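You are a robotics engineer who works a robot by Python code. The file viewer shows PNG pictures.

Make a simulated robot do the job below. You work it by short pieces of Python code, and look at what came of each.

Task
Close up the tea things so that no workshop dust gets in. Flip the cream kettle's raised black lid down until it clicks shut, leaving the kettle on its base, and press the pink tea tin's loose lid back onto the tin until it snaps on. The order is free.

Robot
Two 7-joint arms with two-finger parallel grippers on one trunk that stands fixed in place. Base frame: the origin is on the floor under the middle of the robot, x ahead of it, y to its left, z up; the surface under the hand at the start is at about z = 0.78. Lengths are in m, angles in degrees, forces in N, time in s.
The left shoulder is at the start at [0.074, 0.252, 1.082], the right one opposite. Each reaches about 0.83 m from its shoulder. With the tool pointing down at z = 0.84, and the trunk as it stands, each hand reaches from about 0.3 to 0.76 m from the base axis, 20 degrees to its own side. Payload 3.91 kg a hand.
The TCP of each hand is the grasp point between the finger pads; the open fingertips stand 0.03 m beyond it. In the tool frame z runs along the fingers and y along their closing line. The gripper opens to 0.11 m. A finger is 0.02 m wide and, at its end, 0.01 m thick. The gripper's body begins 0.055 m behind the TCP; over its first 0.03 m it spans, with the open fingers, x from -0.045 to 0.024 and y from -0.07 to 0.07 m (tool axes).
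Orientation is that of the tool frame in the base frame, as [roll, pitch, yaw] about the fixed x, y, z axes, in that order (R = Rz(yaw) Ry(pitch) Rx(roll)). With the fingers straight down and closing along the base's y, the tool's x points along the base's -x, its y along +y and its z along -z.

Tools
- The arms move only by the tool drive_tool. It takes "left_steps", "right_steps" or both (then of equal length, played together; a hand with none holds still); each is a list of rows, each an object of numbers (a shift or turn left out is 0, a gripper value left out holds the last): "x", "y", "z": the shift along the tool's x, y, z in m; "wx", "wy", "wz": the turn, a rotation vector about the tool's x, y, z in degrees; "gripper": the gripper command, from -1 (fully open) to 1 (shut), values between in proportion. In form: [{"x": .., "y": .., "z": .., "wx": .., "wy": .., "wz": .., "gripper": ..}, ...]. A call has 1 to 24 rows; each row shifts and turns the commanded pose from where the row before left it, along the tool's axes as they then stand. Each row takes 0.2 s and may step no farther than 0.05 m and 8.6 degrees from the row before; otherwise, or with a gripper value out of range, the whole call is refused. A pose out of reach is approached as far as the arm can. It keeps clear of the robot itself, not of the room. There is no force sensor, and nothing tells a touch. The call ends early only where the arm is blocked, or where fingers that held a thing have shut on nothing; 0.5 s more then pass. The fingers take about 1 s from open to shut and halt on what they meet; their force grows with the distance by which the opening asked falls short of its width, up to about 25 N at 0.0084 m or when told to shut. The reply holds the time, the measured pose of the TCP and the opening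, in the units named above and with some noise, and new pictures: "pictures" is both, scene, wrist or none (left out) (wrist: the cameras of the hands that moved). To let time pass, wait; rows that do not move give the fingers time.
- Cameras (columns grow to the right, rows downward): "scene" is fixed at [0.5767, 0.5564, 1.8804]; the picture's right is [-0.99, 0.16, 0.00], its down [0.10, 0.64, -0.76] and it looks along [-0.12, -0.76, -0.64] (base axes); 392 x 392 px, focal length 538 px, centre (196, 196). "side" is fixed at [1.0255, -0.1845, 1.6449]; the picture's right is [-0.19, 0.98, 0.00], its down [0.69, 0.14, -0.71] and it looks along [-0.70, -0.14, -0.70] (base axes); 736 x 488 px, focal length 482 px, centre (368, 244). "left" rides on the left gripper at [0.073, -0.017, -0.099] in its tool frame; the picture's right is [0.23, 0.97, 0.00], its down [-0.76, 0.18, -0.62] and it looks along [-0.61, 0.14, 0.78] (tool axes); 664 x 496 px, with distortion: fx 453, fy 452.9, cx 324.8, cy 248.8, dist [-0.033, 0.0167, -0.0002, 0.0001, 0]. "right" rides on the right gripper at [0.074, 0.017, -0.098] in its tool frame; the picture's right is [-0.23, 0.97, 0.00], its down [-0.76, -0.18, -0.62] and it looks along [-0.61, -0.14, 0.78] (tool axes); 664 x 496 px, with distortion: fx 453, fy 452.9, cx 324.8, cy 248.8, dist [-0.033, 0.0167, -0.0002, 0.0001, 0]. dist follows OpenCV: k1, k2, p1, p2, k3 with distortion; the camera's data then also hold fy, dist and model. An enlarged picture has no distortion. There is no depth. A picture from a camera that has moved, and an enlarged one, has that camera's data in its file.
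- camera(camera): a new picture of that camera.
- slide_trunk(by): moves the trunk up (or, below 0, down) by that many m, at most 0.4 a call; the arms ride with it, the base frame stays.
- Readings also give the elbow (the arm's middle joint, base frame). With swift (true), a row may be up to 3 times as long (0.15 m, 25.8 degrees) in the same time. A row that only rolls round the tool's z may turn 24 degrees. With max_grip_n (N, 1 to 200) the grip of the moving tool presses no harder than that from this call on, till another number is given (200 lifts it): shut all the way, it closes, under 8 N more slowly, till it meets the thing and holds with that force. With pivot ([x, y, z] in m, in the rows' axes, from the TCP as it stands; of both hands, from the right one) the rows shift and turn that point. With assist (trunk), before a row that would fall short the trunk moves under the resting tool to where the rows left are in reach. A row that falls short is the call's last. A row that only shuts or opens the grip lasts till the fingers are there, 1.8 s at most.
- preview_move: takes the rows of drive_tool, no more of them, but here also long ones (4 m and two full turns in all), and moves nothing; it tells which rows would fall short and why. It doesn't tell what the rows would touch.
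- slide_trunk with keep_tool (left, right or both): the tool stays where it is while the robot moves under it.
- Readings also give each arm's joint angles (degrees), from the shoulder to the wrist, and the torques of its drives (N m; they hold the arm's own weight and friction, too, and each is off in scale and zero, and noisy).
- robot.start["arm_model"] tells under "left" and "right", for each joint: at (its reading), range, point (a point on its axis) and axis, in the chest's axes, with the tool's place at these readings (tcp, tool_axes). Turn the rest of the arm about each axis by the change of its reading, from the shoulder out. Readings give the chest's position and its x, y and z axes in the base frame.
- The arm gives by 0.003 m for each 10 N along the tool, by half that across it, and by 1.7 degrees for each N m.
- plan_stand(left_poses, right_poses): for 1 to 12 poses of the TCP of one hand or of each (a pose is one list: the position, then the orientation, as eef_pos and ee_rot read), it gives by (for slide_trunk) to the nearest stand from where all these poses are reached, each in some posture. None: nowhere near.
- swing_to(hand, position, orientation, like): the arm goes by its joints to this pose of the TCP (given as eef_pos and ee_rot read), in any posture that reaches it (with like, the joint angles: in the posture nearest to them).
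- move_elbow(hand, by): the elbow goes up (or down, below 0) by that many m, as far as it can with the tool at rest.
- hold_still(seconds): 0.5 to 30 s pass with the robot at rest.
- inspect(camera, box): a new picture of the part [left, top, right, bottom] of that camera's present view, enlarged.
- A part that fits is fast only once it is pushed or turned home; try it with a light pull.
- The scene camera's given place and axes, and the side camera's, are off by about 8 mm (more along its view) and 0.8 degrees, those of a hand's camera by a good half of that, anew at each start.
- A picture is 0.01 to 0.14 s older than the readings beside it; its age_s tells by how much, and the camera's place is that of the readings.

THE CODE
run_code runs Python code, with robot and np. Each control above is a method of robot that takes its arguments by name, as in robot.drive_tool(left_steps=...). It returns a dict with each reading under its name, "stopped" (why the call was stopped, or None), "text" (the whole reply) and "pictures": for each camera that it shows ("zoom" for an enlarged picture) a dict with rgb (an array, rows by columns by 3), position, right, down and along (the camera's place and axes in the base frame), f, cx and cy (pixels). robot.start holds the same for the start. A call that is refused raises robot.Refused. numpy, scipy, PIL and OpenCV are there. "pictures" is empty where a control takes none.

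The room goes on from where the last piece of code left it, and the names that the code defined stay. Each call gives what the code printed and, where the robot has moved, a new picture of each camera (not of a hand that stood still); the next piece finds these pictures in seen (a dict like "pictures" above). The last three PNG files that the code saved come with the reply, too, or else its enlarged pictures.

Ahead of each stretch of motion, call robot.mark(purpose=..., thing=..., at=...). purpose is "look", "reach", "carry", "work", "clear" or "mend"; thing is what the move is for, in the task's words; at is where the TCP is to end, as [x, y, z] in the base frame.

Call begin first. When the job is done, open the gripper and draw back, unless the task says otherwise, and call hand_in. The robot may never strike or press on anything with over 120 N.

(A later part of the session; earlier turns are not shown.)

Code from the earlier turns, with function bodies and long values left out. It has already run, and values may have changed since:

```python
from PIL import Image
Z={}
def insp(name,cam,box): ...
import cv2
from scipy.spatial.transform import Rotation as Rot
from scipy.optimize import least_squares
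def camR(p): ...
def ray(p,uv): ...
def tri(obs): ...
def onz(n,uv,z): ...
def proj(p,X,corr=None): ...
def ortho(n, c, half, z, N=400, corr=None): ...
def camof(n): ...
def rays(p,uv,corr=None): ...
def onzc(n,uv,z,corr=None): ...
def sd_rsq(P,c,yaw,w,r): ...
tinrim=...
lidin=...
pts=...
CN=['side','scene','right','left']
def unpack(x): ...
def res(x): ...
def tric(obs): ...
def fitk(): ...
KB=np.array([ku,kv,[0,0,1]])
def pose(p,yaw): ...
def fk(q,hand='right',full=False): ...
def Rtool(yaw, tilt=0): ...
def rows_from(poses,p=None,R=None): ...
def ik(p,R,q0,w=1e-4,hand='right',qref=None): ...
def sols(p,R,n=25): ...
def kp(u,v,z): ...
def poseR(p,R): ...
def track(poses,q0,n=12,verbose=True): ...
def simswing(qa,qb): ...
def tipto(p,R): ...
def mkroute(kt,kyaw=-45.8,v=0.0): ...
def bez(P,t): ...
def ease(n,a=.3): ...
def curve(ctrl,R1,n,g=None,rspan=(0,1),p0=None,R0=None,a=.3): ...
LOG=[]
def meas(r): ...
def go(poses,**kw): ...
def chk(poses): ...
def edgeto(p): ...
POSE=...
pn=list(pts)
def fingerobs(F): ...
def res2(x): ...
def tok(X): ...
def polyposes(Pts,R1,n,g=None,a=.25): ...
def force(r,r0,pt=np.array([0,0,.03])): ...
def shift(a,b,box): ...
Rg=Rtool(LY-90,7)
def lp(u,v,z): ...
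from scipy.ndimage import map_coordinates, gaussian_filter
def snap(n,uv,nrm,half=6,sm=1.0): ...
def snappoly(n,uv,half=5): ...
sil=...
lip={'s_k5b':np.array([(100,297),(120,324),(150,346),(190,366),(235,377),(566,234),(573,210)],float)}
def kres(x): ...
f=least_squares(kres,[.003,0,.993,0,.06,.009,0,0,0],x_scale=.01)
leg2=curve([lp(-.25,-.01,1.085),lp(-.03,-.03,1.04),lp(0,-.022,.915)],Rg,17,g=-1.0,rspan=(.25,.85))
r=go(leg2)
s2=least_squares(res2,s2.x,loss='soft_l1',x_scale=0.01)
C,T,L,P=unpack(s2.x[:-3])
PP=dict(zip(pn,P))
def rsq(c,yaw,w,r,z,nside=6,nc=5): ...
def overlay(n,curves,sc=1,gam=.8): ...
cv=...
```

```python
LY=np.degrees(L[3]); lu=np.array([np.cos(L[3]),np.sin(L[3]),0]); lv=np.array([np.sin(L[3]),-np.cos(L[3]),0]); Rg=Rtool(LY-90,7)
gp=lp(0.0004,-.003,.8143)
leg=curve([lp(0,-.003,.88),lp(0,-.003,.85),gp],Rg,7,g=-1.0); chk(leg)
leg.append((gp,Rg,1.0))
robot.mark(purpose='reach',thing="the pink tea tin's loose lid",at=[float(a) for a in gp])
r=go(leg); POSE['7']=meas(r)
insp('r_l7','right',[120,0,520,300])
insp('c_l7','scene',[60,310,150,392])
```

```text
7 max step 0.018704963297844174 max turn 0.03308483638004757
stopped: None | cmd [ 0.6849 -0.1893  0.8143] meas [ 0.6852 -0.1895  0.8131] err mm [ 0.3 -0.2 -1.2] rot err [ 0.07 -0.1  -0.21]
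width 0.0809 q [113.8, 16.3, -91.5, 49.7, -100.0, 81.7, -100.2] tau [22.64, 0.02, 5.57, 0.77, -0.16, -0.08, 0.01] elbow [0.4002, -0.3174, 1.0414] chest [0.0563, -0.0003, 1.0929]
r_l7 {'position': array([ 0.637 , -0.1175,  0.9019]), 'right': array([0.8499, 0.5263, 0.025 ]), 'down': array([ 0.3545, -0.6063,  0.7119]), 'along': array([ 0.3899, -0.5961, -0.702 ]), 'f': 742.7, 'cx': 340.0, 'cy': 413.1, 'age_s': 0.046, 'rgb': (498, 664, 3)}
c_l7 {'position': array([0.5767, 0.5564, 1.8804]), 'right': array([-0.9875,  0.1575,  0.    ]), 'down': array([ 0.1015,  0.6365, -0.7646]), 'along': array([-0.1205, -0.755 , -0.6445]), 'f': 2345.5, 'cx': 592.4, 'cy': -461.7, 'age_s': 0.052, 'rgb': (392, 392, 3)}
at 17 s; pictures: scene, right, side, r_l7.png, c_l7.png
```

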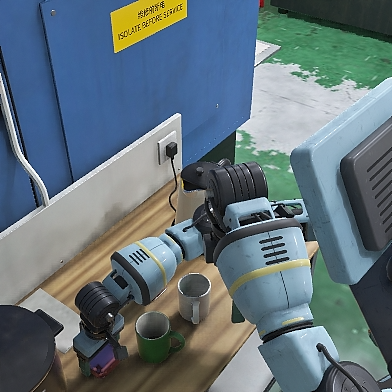

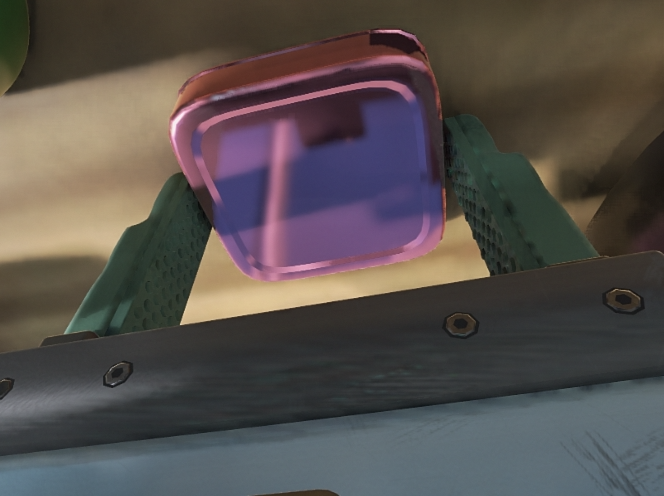

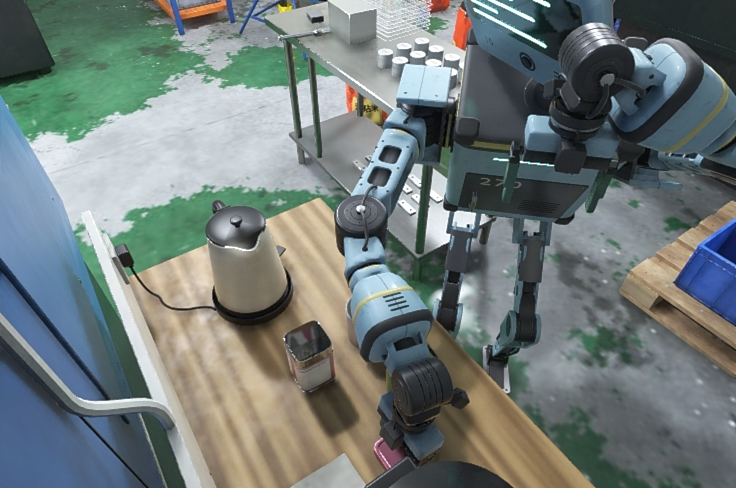

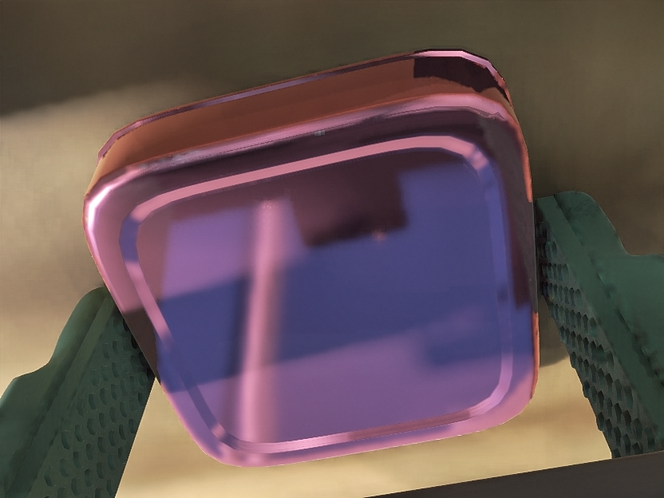

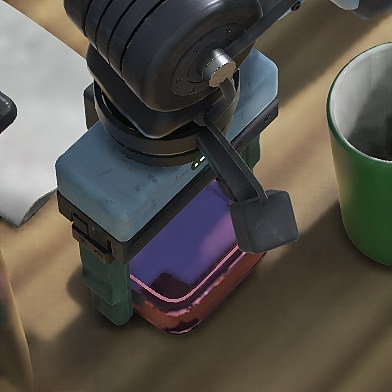

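```python
Z['right7']=seen['right']
cv=[(rsq(L,L[3],L[4],L[5],L[2])[0],(255,255,0)),(rsq(L,L[3],.0755,.016,L[2]+.001)[0],(0,255,0)),(rsq(L,L[3],.0775,.016,T[6])[0],(0,255,255))]
pf=np.array([POSE['7'][0]+POSE['7'][1]@[sx*.0098,sy*.0809/2,z] for sx in(1,-1) for sy in (1,-1) for z in (.03,.02,.01,0)])
Image.fromarray(overlay('r_l7',cv+[(pf,(255,0,0))],2)).save('o1.png')
print(robot.camera(camera='right')['text'])
```

```text
taken
at 17 s; pictures: o1.png
```

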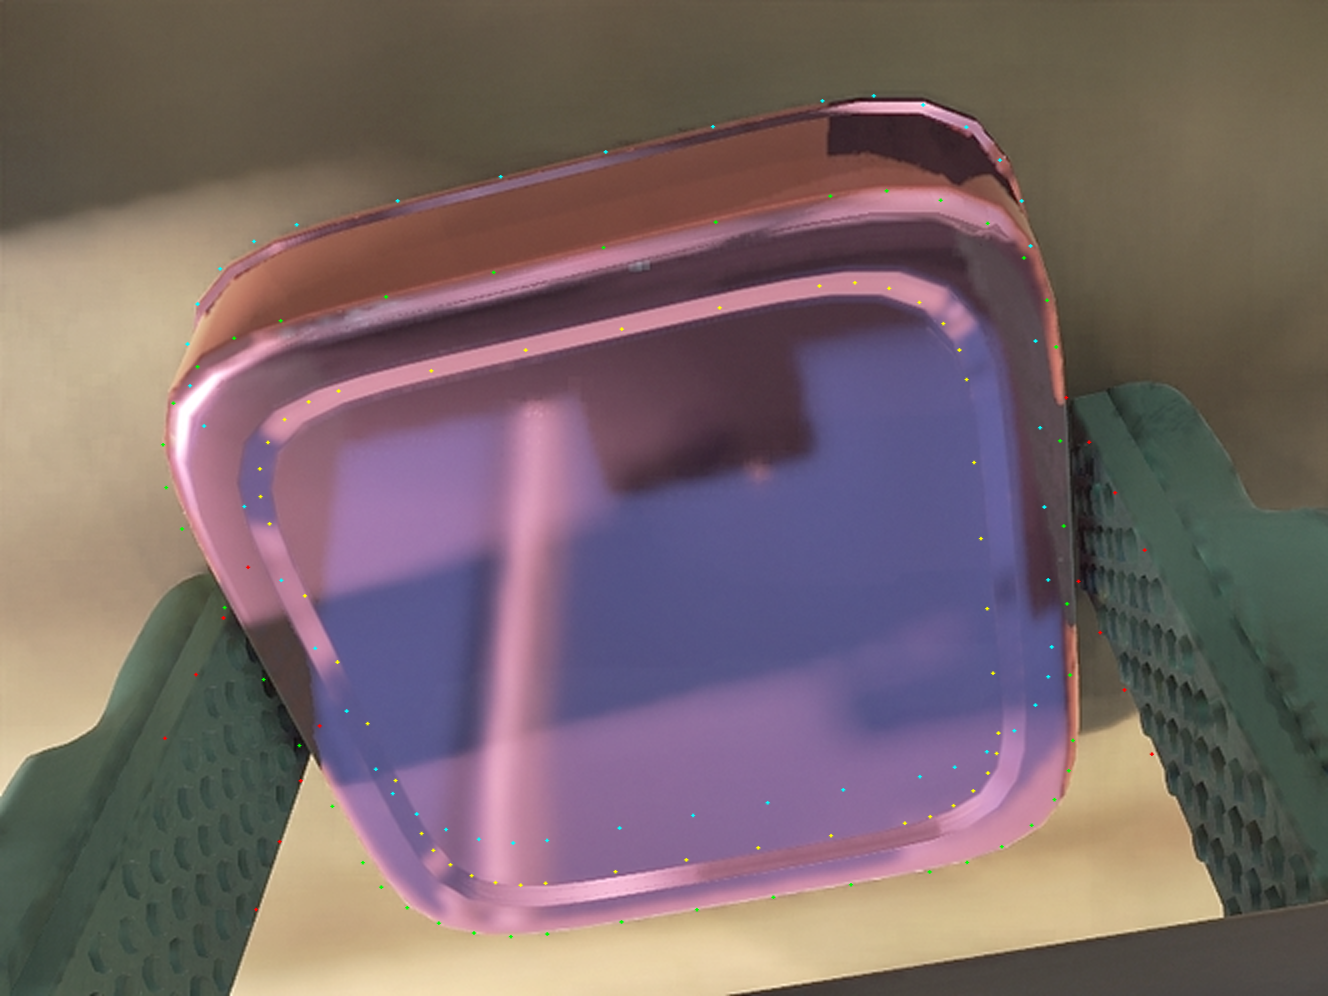

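```python
in7=np.array([(277,470),(287,442),(314,420),(345,403),(450,375),(600,343),(750,311),(850,295),(886,296),(920,310),(946,335),(966,365),(977,420),(988,520),(997,620),(1002,720),(996,765),(975,797),(940,818),(850,834),(720,856),(600,876),(530,884),(490,881),(462,868),(440,845),(395,758),(345,655),(300,560),(279,505)])/2-.25
def fitlid(n,uv,z,w=None):
    f=least_squares(lambda x:sd_rsq(onzc(n,uv,z,C[camof(n)]),x,x[2],x[3],x[4]),[L[0],L[1],L[3],L[4],L[5]],x_scale=.01); return f
f=fitlid('r_l7',in7,L[2]); print(f.x,np.degrees(f.x[2]),np.abs(f.fun).max())
p7,R7=POSE['7']; lid_t=R7.T@(np.r_[f.x[:2],L[2]]-p7); lid_R=R7.T@Rot.from_euler('z',f.x[2]).as_matrix(); print(lid_t)
Rt=Rot.from_euler('z',T[3]-f.x[2]).as_matrix()@Rg
hov=np.r_[T[:2],T[2]+(L[2]-T[6])+.019]-Rt@lid_t
leg=curve([lp(0,-.003,.93),lp(-.01,.005,.975),lp(-.19,.045,.99),hov],Rt,13,rspan=(.3,.9)); chk(leg)
for p_,R_,_ in leg: print(np.round([(p_-lp(0,0,0))@lu,(p_-lp(0,0,0))@lv,p_[2]-.035],3),end=' ')
txt=robot.preview_move(right_steps=rows_from(leg))['text']; print(txt)
if 'every row' in txt:
    robot.mark(purpose='carry',thing="the pink tea tin's loose lid",at=[float(a) for a in hov])
    r=go(leg); POSE['8']=meas(r)
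    insp('r_t8','right',[120,0,520,300])
    insp('s_t8','side',[265,295,355,395])
    insp('c_t8','scene',[110,230,185,305])
```

```text
[ 0.6879 -0.1917  0.7763  0.0607  0.0109] 44.47694495493363 0.0003197365198954298
[-0.0011  0.0004  0.0189]
13 max step 0.03372044034862461 max turn 0.26841373910689564
[ 0.    -0.003  0.786] [-0.    -0.003  0.805] [-0.002 -0.002  0.834] [-0.01   0.001  0.866] [-0.027  0.005  0.894] [-0.053  0.012  0.915] [-0.084  0.019  0.927] [-0.116  0.026  0.933] [-0.149  0.033  0.934] [-0.181  0.039  0.931] [-0.209  0.044  0.923] [-0.225  0.045  0.913] [-0.23   0.046  0.909] every row is in reach
stopped: None | cmd [ 0.5551 -0.3855  0.9438] meas [ 0.5539 -0.3849  0.94  ] err mm [-1.2  0.6 -3.8] rot err [ 0.09 -0.   -0.06]
width 0.0809 q [125.1, 58.7, -88.1, 93.9, -94.4, 94.4, -98.3] tau [15.8, -0.2, 7.98, 0.43, -0.28, -0.12, 0.04] elbow [0.2712, -0.5213, 1.1004] chest [0.0549, -0.0003, 1.0946]
r_t8 {'position': array([ 0.5079, -0.3116,  1.0307]), 'right': array([0.8656, 0.4999, 0.0278]), 'down': array([ 0.334 , -0.6178,  0.7119]), 'along': array([ 0.3731, -0.607 , -0.7017]), 'f': 742.7, 'cx': 340.0, 'cy': 413.1, 'age_s': 0.044, 'rgb': (498, 664, 3)}
s_t8 {'position': array([ 1.0255, -0.1845,  1.6449]), 'right': array([-0.1924,  0.9813,  0.    ]), 'down': array([ 0.6915,  0.1356, -0.7096]), 'along': array([-0.6963, -0.1365, -0.7046]), 'f': 2351.2, 'cx': 651.0, 'cy': -248.9, 'age_s': 0.027, 'rgb': (488, 736, 3)}
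c_t8 {'position': array([0.5767, 0.5564, 1.8804]), 'right': array([-0.9875,  0.1575,  0.    ]), 'down': array([ 0.1015,  0.6365, -0.7646]), 'along': array([-0.1205, -0.755 , -0.6445]), 'f': 2814.6, 'cx': 449.5, 'cy': -177.7, 'age_s': 0.05, 'rgb': (392, 392, 3)}
at 20 s; pictures: scene, right, side, r_t8.png, s_t8.png, c_t8.png
```

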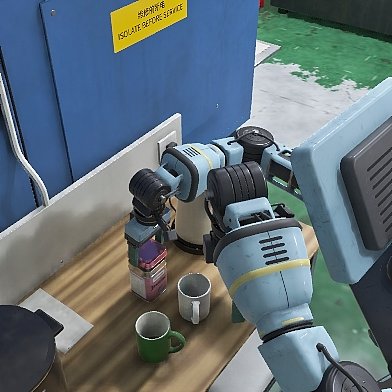

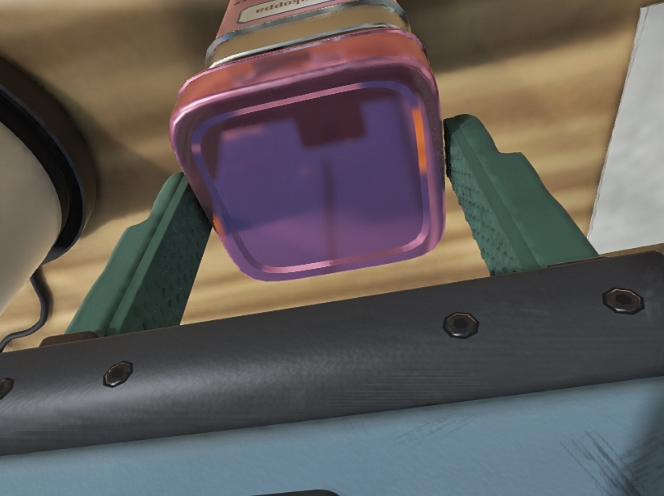

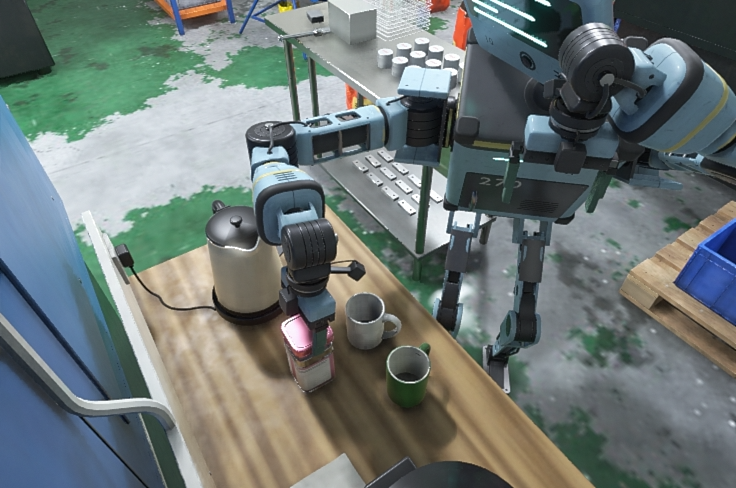

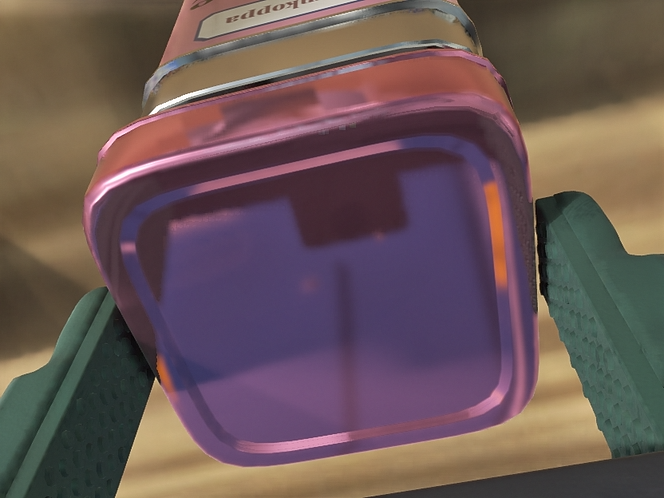

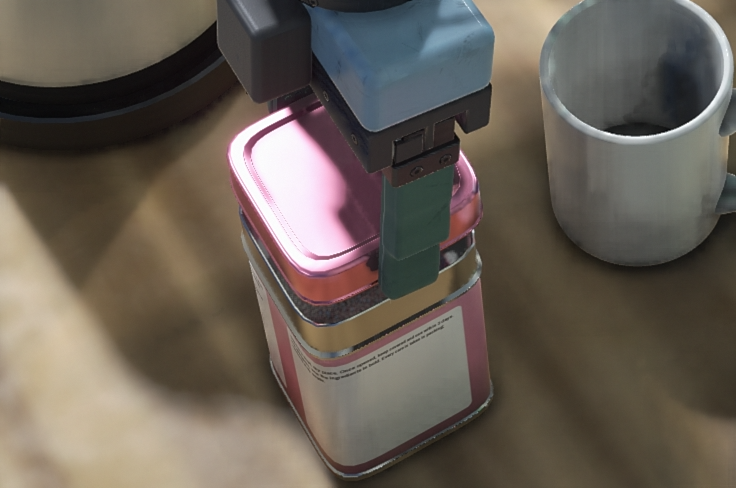

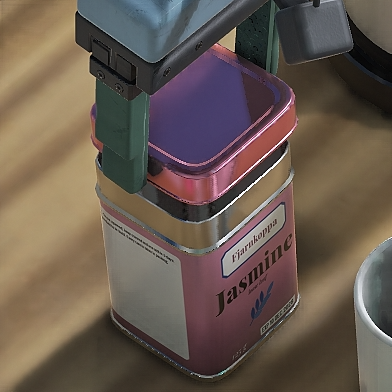

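```python
print(r['text'])
p8,R8=POSE['8']; Lc=p8+R8@lid_t; Ly=Rot.from_matrix(R8@lid_R).as_euler('xyz'); print(Lc,np.degrees(Ly))
insp('r_t8b','right',[165,0,445,150])
hL=L[2]-T[6]
def curves(Lc,yaw): return [(rsq(Lc,yaw,.0607,.0109,Lc[2])[0],(255,255,0)),(rsq(Lc,yaw,.0775,.016,Lc[2]-hL)[0],(0,255,255)),(rsq(T,T[3],T[4],T[5],T[2])[0],(0,255,0))]
Image.fromarray(overlay('r_t8b',curves(Lc,Ly[2]),2)).save('o1.png')
Image.fromarray(overlay('s_t8',curves(Lc,Ly[2]),3)[240:1140,600:1550]).save('o2.png')
Image.fromarray(overlay('c_t8',curves(Lc,Ly[2]),3.5)[100:950,250:1150]).save('o3.png')
```

```text
clock: 20.4
left_eef_pos: [0.4314, -0.0225, 1.2034]
left_ee_rot: [-180.0, 0.0, 179.9]
left_gripper_width: 0.1101
left_joint angles: [149.8, 3.4, -72.1, 74.2, 115.0, -114.7, 80.9]
left_joint torques: [13.96, 2.15, 5.31, -2.66, 0.06, 0.01, -0.04]
left_elbow: [0.36, 0.2426, 1.2548]
right_eef_pos: [0.5539, -0.3849, 0.94]
right_ee_rot: [-179.9, 7.0, 133.0]
right_gripper_width: 0.0809
right_joint angles: [125.1, 58.7, -88.1, 93.9, -94.4, 94.4, -98.3]
right_joint torques: [15.8, -0.2, 7.98, 0.43, -0.28, -0.12, 0.04]
right_elbow: [0.2712, -0.5213, 1.1004]
right joints allow a turn about the tool's z of: [270.0, -70.0]
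trunk travel left (down, up): [-0.346, 0.168]
chest position: [0.0549, -0.0003, 1.0946]
chest axes: [[0.8583, 0.0, -0.5131], [0.0, 1.0, 0.0], [0.5131, 0.0, 0.8583]]
[ 0.5565 -0.3872  0.9214] [ 0.1     0.0006 42.6769]
r_t8b {'position': array([ 0.5079, -0.3116,  1.0307]), 'right': array([0.8656, 0.4999, 0.0278]), 'down': array([ 0.334 , -0.6178,  0.7119]), 'along': array([ 0.3731, -0.607 , -0.7017]), 'f': 1063.0, 'cx': 379.1, 'cy': 608.8, 'age_s': 0.044, 'rgb': (498, 664, 3)}
at 20 s; pictures: o1.png, o2.png, o3.png
```

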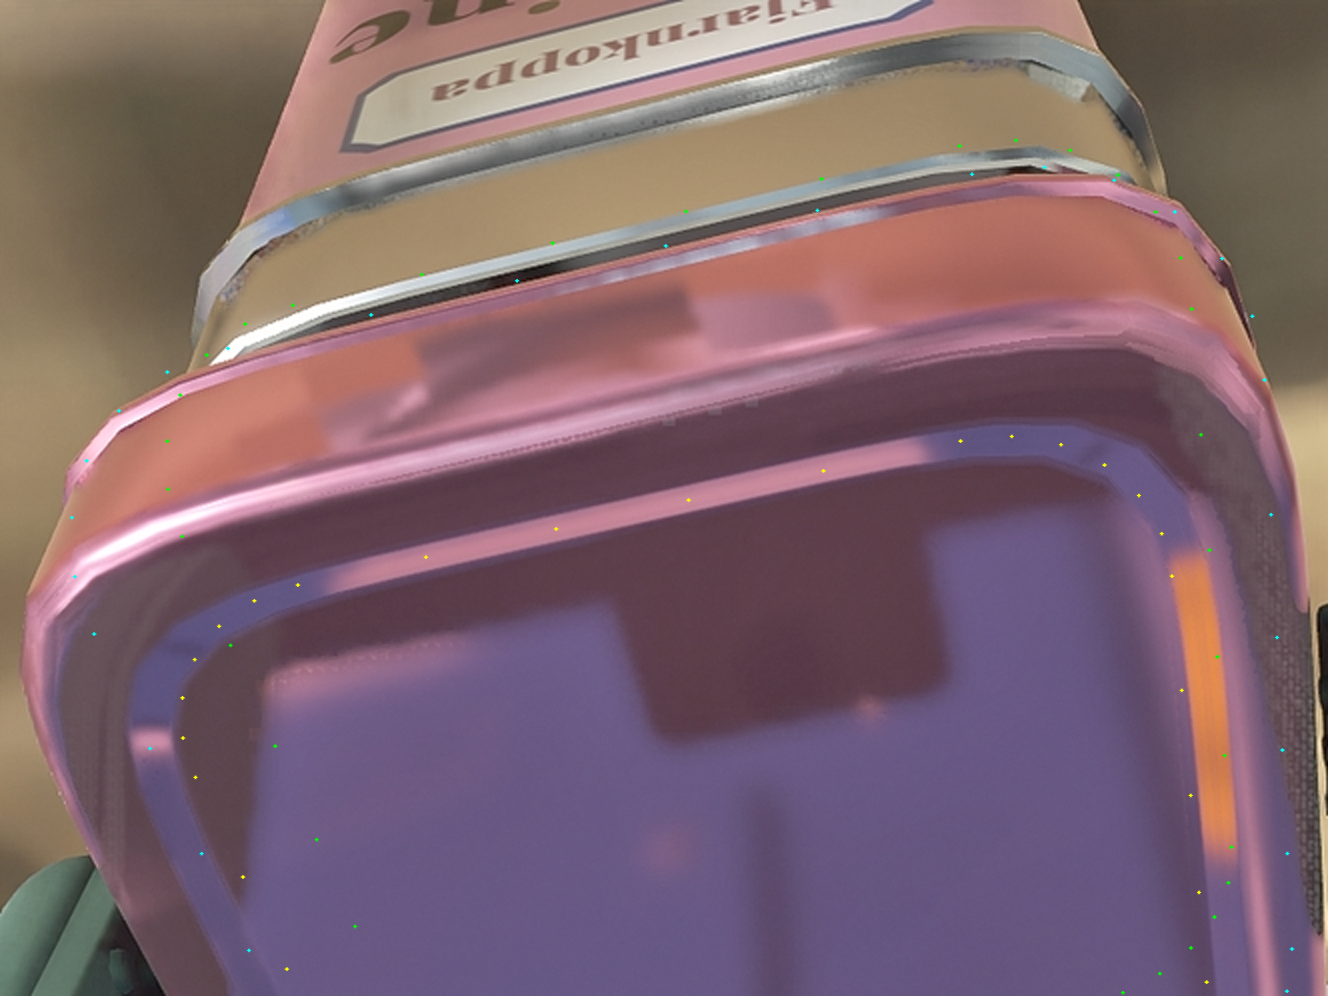

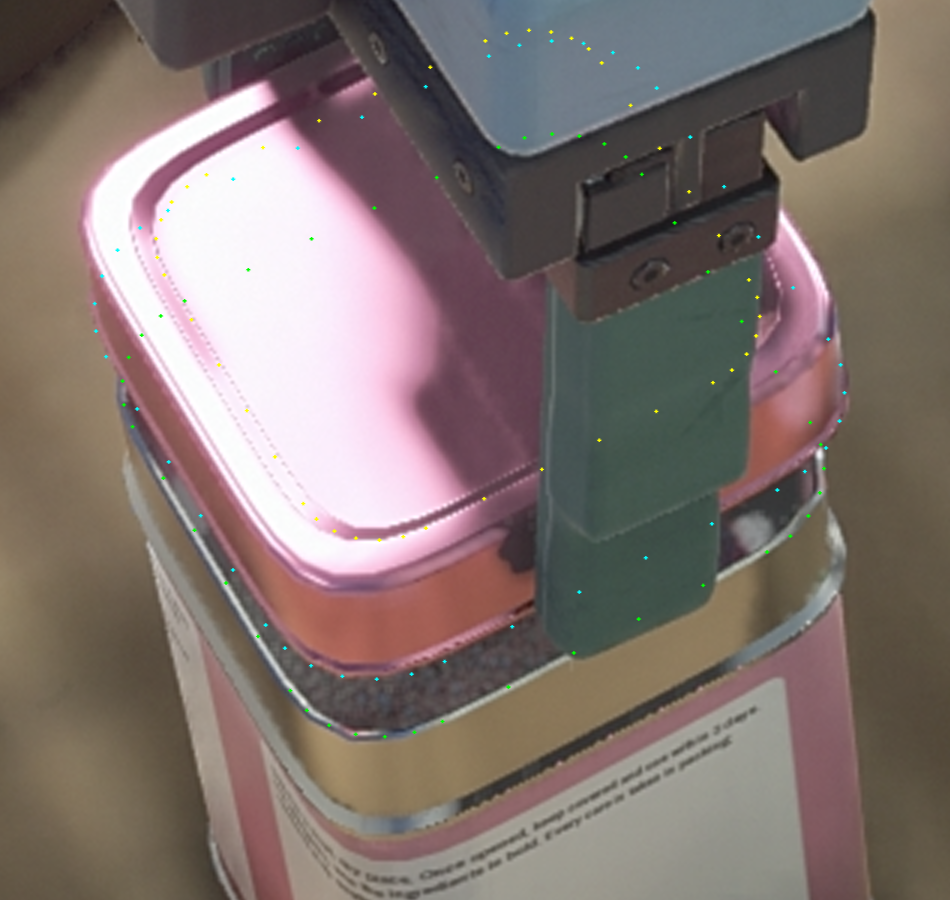

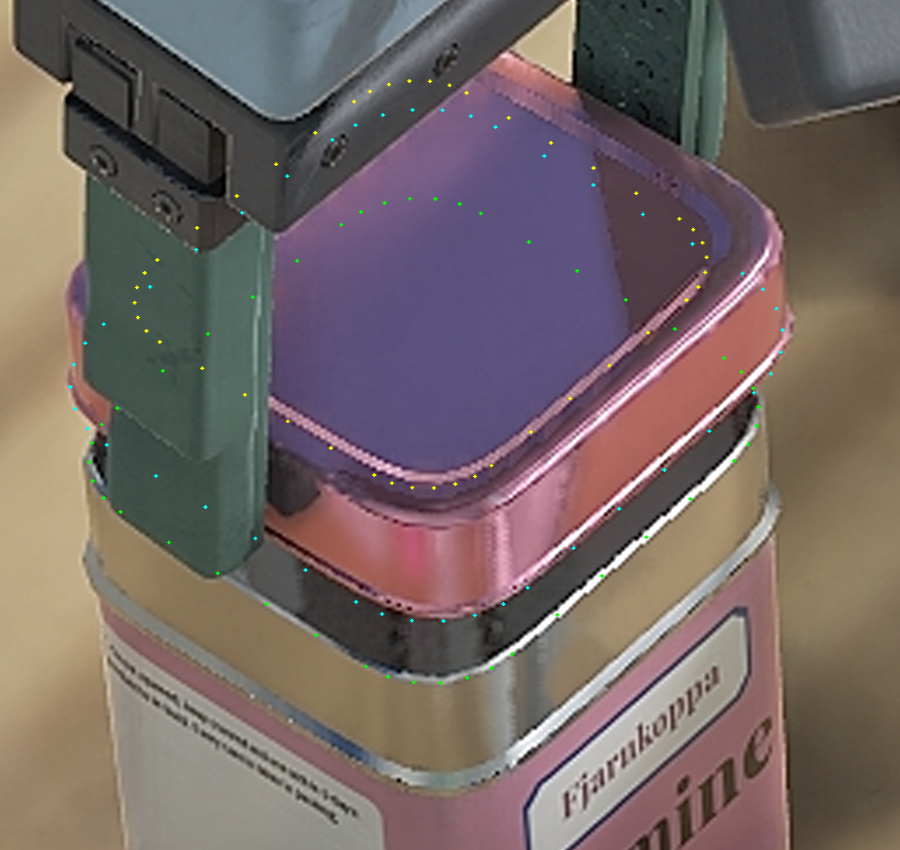

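```python
# mount of the right camera in the tool frame, from resting readings
Ms=[(POSE[k][1].T@(np.array(Z[n]['position'])-POSE[k][0]),POSE[k][1].T@camR(Z[n])) for k,n in (('0','right0'),('6','right6'),('7','right7'),('3','right3'))]
print([m[0] for m in Ms]); mt,mR=Ms[0]
def tcp_of(p):
    R_=camR(p)@mR.T; return np.array(p['position'])-R_@mt,R_
for i in range(2):
    pp=robot.camera(camera='right')['pictures']['right']; p8,R8=tcp_of(pp); print(p8,p8+R8@lid_t,np.degrees(Rot.from_matrix(R8@lid_R).as_euler('xyz')))
sO=lambda a:(np.array(a,float)+[600,240]+.5)/3-.5; cO=lambda a:(np.array(a,float)+[250,100]+.5)/3.5-.5; rO=lambda a:(np.array(a,float)+.5)/2-.5
tin8={'r_t8b':rO([(210,362),(235,337),(270,321),(330,299),(440,271),(560,243),(690,213),(820,183),(950,155),(1020,146),(1070,151),(1115,171)]),
's_t8':sO([(119,392),(130,428),(190,528),(260,648),(300,708),(330,731),(365,741),(405,738),(480,705),(560,664),(740,568),(800,533),(820,505),(825,480)]),
'c_t8':cO([(84,462),(92,485),(270,605),(340,650),(385,677),(425,685),(470,679),(540,630),(620,563),(700,495),(748,450),(762,420)])}
lid8={'s_t8':sO([(97,325),(112,366),(160,445),(220,543),(280,640),(310,665),(345,676),(385,673),(450,646),(520,614),(740,500),(800,468),(832,440),(847,405),(848,380)]),
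'c_t8':cO([(69,372),(76,402),(98,423),(280,543),(340,582),(390,611),(430,619),(475,612),(540,570),(620,504),(700,438),(770,378),(790,350),(795,322)]),
'r_t8b':rO([(66,485),(85,443),(120,408),(180,375),(290,340),(400,314),(560,274),(720,236),(880,199),(980,178),(1060,173),(1120,180),(1180,203),(1228,260),(1247,310)])}
def r8(x):
    o=[]
    for n in tin8:
        c=C[camof(n)].copy()
        if n=='r_t8b': c[:3]+=x[12:15]
        if n=='c_t8': c[:3]+=x[15:18]
        o+=list(sd_rsq(onzc(n,tin8[n],x[2],c),x[:2],x[3],x[4],x[5])/.0003)+list(sd_rsq(onzc(n,lid8[n],x[8],c),x[6:8],x[9],x[10],x[11])/.0003)
        if n!='r_t8b': o+=list(sd_rsq(onzc(n[0]+'_tin',tinrim[n[0]+'_tin'],x[2],c),x[:2],x[3],x[4]-.0005,x[5])/.0004)
    Lp=p8+R8@lid_t+camR(Z['r_t8b'])@x[12:15]
    return np.r_[o,x[12:18]/.001,(x[6:8]-Lp[:2])/.0007]
f8=least_squares(r8,np.r_[T[:6],Lc[:2],Lc[2]-.013,Ly[2],.0785,.017,np.zeros(6)],x_scale=.01,loss='soft_l1'); x=f8.x
print('tin',x[:6],np.degrees(x[3]),'lid',x[6:12],np.degrees(x[9]),x[12:],np.sqrt(np.mean(f8.fun**2))); print('lid - tin mm',(x[6:9]-x[:3])*1000)
```

```text
[array([ 0.0738,  0.0161, -0.0989]), array([ 0.0738,  0.0181, -0.0989]), array([ 0.0734,  0.0164, -0.0987]), array([ 0.0732,  0.0178, -0.0997])]
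[ 0.5544 -0.3849  0.9415] [ 0.557  -0.3871  0.9229] [ 0.0969 -0.1477 42.6864]
[ 0.5544 -0.3849  0.9415] [ 0.557  -0.3871  0.9229] [ 0.0969 -0.1477 42.6864]
tin [ 0.5576 -0.3878  0.8907  0.7447  0.0732  0.0137] 42.66884288513147 lid [ 0.5557 -0.3875  0.9069  0.74    0.0777  0.0142] 42.39865802163799 [-0.0007  0.0002 -0.0014 -0.0001  0.0003  0.0001] 0.8125757046905557
lid - tin mm [-1.92    0.394  16.2962]
at 20 s; pictures: none, as the robot has not moved
```

```python
Rt=Rot.from_euler('z',0.15,degrees=True).as_matrix()@Rt
tg=np.r_[hov[:2]+[.0012,-.0003],.9288]
leg=curve([np.r_[tg[:2],.938],tg],Rt,4); chk(leg)
robot.mark(purpose='carry',thing="the pink tea tin's loose lid",at=[float(a) for a in tg])
r=go(leg); POSE['9']=meas(r); print(force(r,LOG[-2]))
insp('r_t9','right',[165,0,445,150])
insp('s_t9','side',[272,312,347,392])
insp('c_t9','scene',[115,235,181,301])
print(tcp_of(Z['r_t9'])[0])
```

```text
4 max step 0.004672837633799692 max turn 0.04661971542058881
stopped: None | cmd [ 0.5563 -0.3858  0.9288] meas [ 0.5574 -0.3865  0.9271] err mm [ 1.1 -0.7 -1.7] rot err [0.11 0.   0.09]
width 0.0809 q [123.6, 58.4, -88.5, 93.3, -95.3, 92.8, -98.5] tau [16.16, -0.9, 7.98, 0.19, -0.18, -0.18, -0.03] elbow [0.2734, -0.5194, 1.0945] chest [0.055, -0.0003, 1.0946]
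(array([ 1.1788,  0.6619, -0.0714]), array([ 0.1728, -0.2241, -0.2413, -0.2692,  0.1249,  0.2359, -0.07  ]))
r_t9 {'position': array([ 0.5115, -0.3132,  1.0148]), 'right': array([0.8665, 0.4983, 0.0283]), 'down': array([ 0.3329, -0.6191,  0.7112]), 'along': array([ 0.3719, -0.6069, -0.7024]), 'f': 1063.0, 'cx': 379.1, 'cy': 608.8, 'age_s': 0.032, 'rgb': (498, 664, 3)}
s_t9 {'position': array([ 1.0255, -0.1845,  1.6449]), 'right': array([-0.1924,  0.9813,  0.    ]), 'down': array([ 0.6915,  0.1356, -0.7096]), 'along': array([-0.6963, -0.1365, -0.7046]), 'f': 2938.9, 'cx': 724.8, 'cy': -414.8, 'age_s': 0.048, 'rgb': (488, 736, 3)}
c_t9 {'position': array([0.5767, 0.5564, 1.8804]), 'right': array([-0.9875,  0.1575,  0.    ]), 'down': array([ 0.1015,  0.6365, -0.7646]), 'along': array([-0.1205, -0.755 , -0.6445]), 'f': 3198.4, 'cx': 481.1, 'cy': -231.6, 'age_s': 0.038, 'rgb': (392, 392, 3)}
[ 0.5578 -0.3865  0.9255]
at 21 s; pictures: scene, right, side, r_t9.png, s_t9.png, c_t9.png
```

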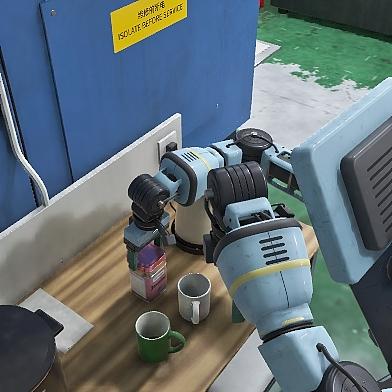

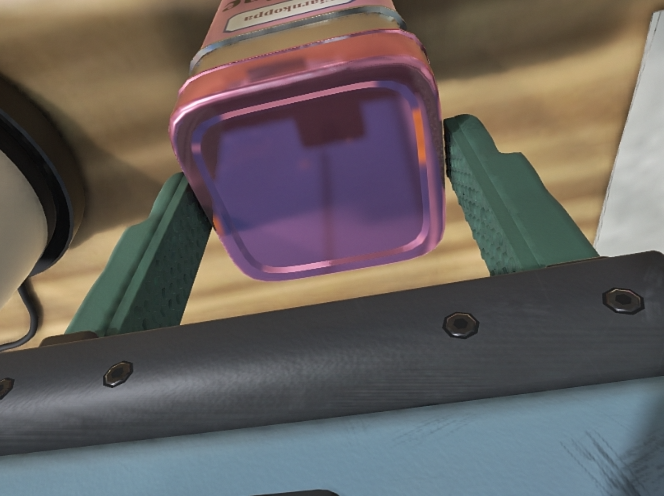

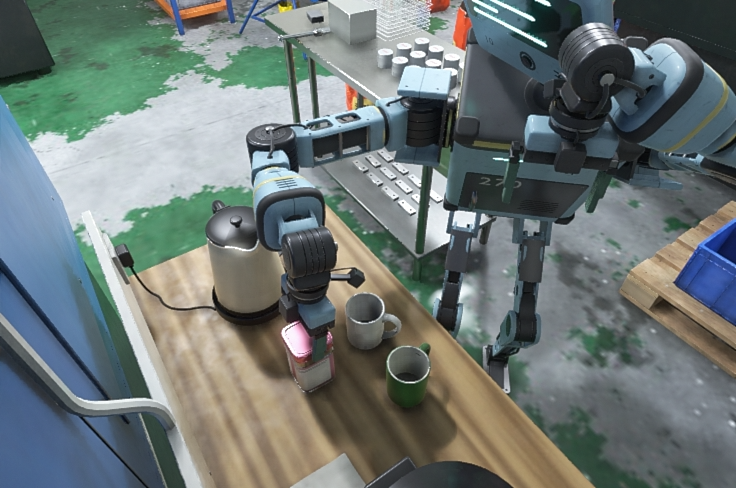

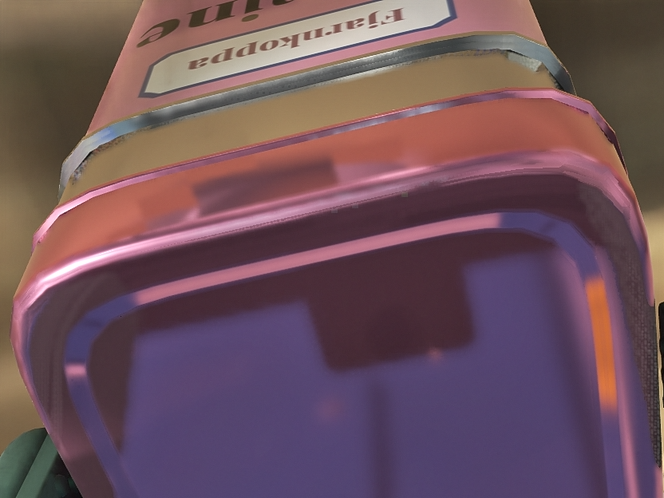

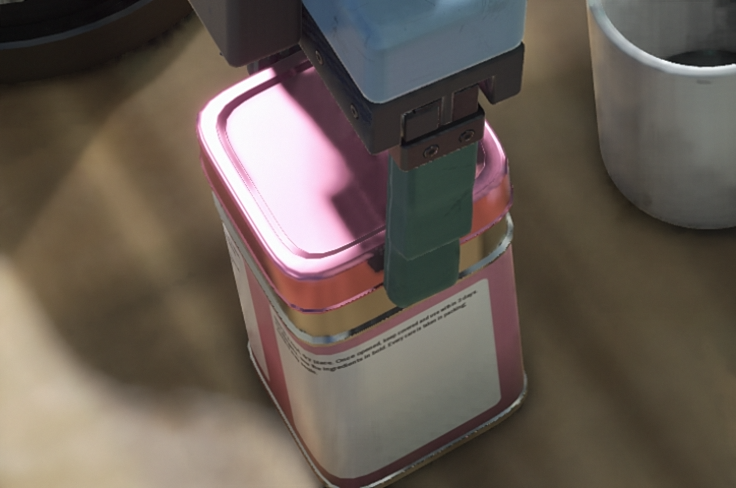

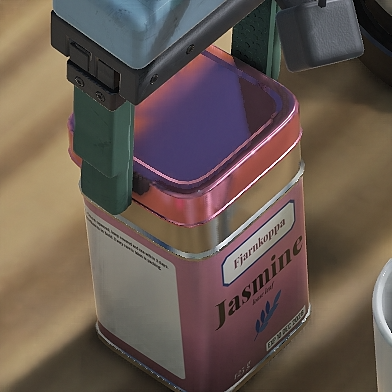

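```python
p9,R9=tcp_of(Z['r_t9']); T8=f8.x[:6].copy(); B8=f8.x[6:12].copy()
B9=B8.copy(); B9[:3]+=p9-p8
sh8={'r_t8b':rO([(192,330),(199,277),(236,228),(270,207),(340,178),(450,150),(600,115),(750,80),(900,46),(980,32),(1045,32),(1100,52),(1143,105),(1160,160)]),
's_t8':sO([(123,470),(135,515),(200,628),(270,745),(310,803),(345,830),(380,839),(420,835),(520,788),(640,730),(760,663),(815,625),(842,590),(846,555)]),
'c_t8':cO([(83,562),(92,592),(130,628),(240,692),(350,758),(400,784),(440,791),(490,783),(560,733),(640,665),(720,595),(765,550),(781,515)])}
fs=least_squares(lambda x:np.concatenate([sd_rsq(onzc(n,sh8[n],x[0],C[camof(n)]),T8[:2],T8[3],x[1],x[2]) for n in('s_t8','c_t8')]),[.876,.077,.015],x_scale=.01); print('shoulder',fs.x,np.abs(fs.fun).max())
cv=[(rsq(B9,B9[3],B9[4],B9[5],B9[2])[0],(0,255,255)),(rsq(T8,T8[3],fs.x[1],fs.x[2],fs.x[0])[0],(0,255,0))]
print((B9[:3]-T8[:3])*1000)
Image.fromarray(overlay('r_t9',cv,2)).save('o1.png')
Image.fromarray(overlay('s_t9',cv,3)[150:1100,550:1600]).save('o2.png')
Image.fromarray(overlay('c_t9',cv,3.5)[100:950,200:1150]).save('o3.png')
```

```text
shoulder [0.8716 0.0769 0.0157] 0.0008764425265775783
[ 1.5401 -1.1946  0.3141]
at 21 s; pictures: o1.png, o2.png, o3.png
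```

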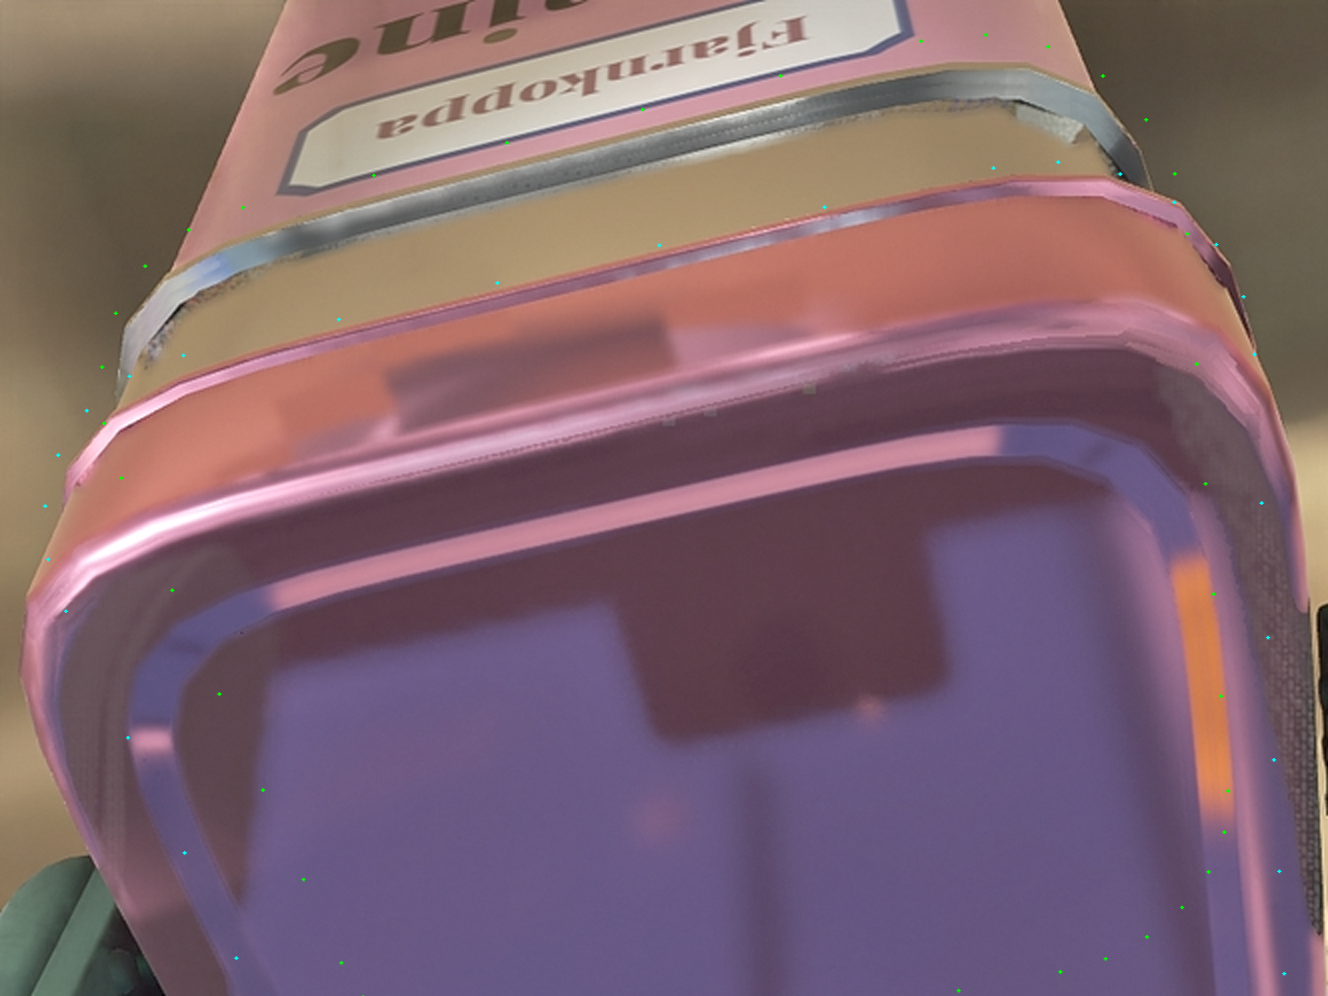

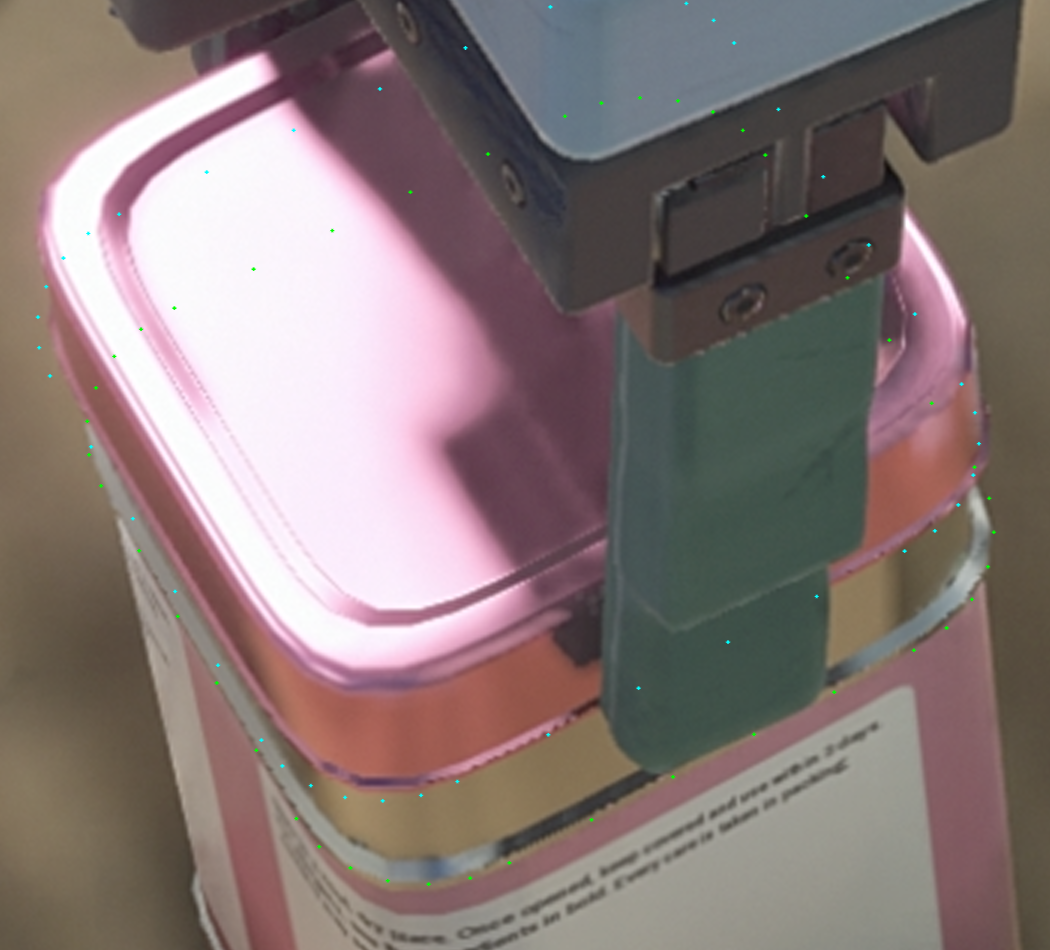

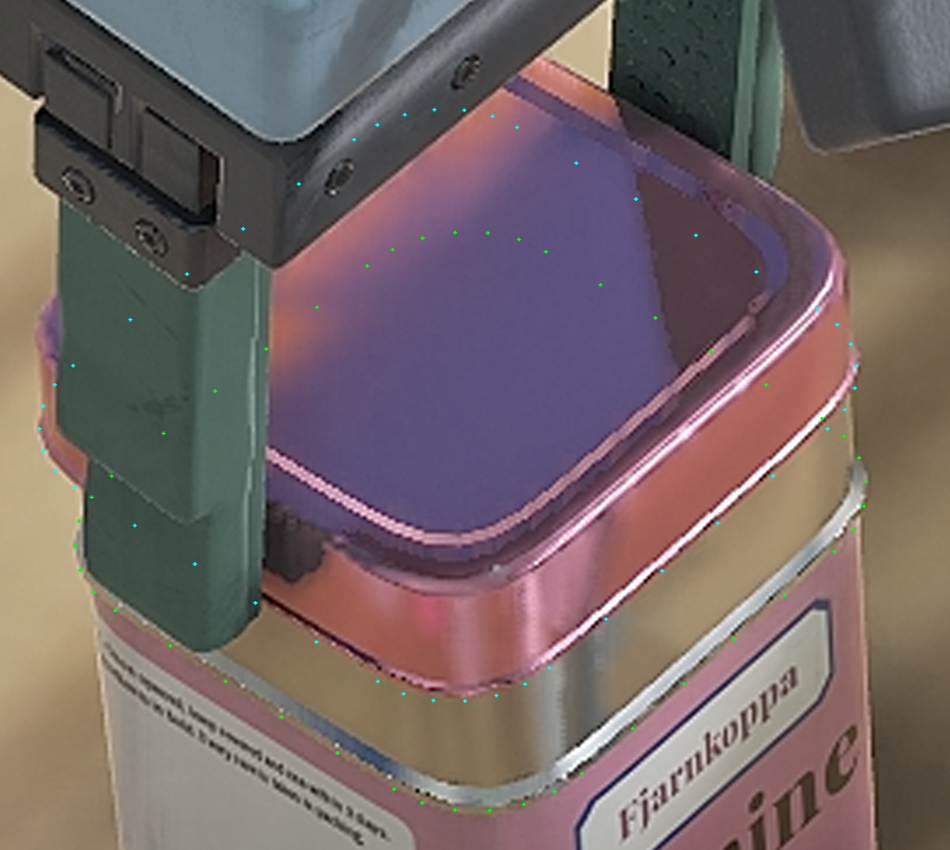

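```python
r_free=r
tg=np.r_[tg[:2]+[-.0005,-.0002],.9035]
leg=curve([np.r_[tg[:2],.926],np.r_[tg[:2],.922],tg],Rt,8); chk(leg)
robot.mark(purpose='work',thing="the pink tea tin's lid",at=[float(a) for a in tg])
r=go(leg); POSE['10']=meas(r); print(force(r,r_free))
insp('r_t10','right',[165,0,445,150])
insp('s_t10','side',[272,312,347,392])
insp('c_t10','scene',[115,235,181,301])
```

```text
8 max step 0.004016038026204827 max turn 1.824324645919744e-17
stopped: None | cmd [ 0.5558 -0.386   0.9035] meas [ 0.5561 -0.3857  0.9107] err mm [0.3 0.3 7.2] rot err [ 0.02 -0.2   0.19]
width 0.0813 q [121.8, 58.7, -88.8, 93.6, -96.5, 91.0, -98.2] tau [8.09, -0.8, 3.19, 1.2, 0.49, -0.61, 0.09] elbow [0.2709, -0.5212, 1.0874] chest [0.0554, 0.0004, 1.0951]
(array([ -1.2684,   1.2522, -15.282 ]), array([-0.3902,  0.4996,  0.5412,  0.4798, -0.1239, -0.5529,  0.1201]))
r_t10 {'position': array([ 0.5102, -0.3132,  0.9996]), 'right': array([0.8659, 0.4995, 0.0288]), 'down': array([ 0.3319, -0.6166,  0.714 ]), 'along': array([ 0.3743, -0.6085, -0.6996]), 'f': 1063.0, 'cx': 379.1, 'cy': 608.8, 'age_s': 0.04, 'rgb': (498, 664, 3)}
s_t10 {'position': array([ 1.0255, -0.1845,  1.6449]), 'right': array([-0.1924,  0.9813,  0.    ]), 'down': array([ 0.6915,  0.1356, -0.7096]), 'along': array([-0.6963, -0.1365, -0.7046]), 'f': 2938.9, 'cx': 724.8, 'cy': -414.8, 'age_s': 0.023, 'rgb': (488, 736, 3)}
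c_t10 {'position': array([0.5767, 0.5564, 1.8804]), 'right': array([-0.9875,  0.1575,  0.    ]), 'down': array([ 0.1015,  0.6365, -0.7646]), 'along': array([-0.1205, -0.755 , -0.6445]), 'f': 3198.4, 'cx': 481.1, 'cy': -231.6, 'age_s': 0.046, 'rgb': (392, 392, 3)}
at 23 s; pictures: scene, right, side, r_t10.png, s_t10.png, c_t10.png
```

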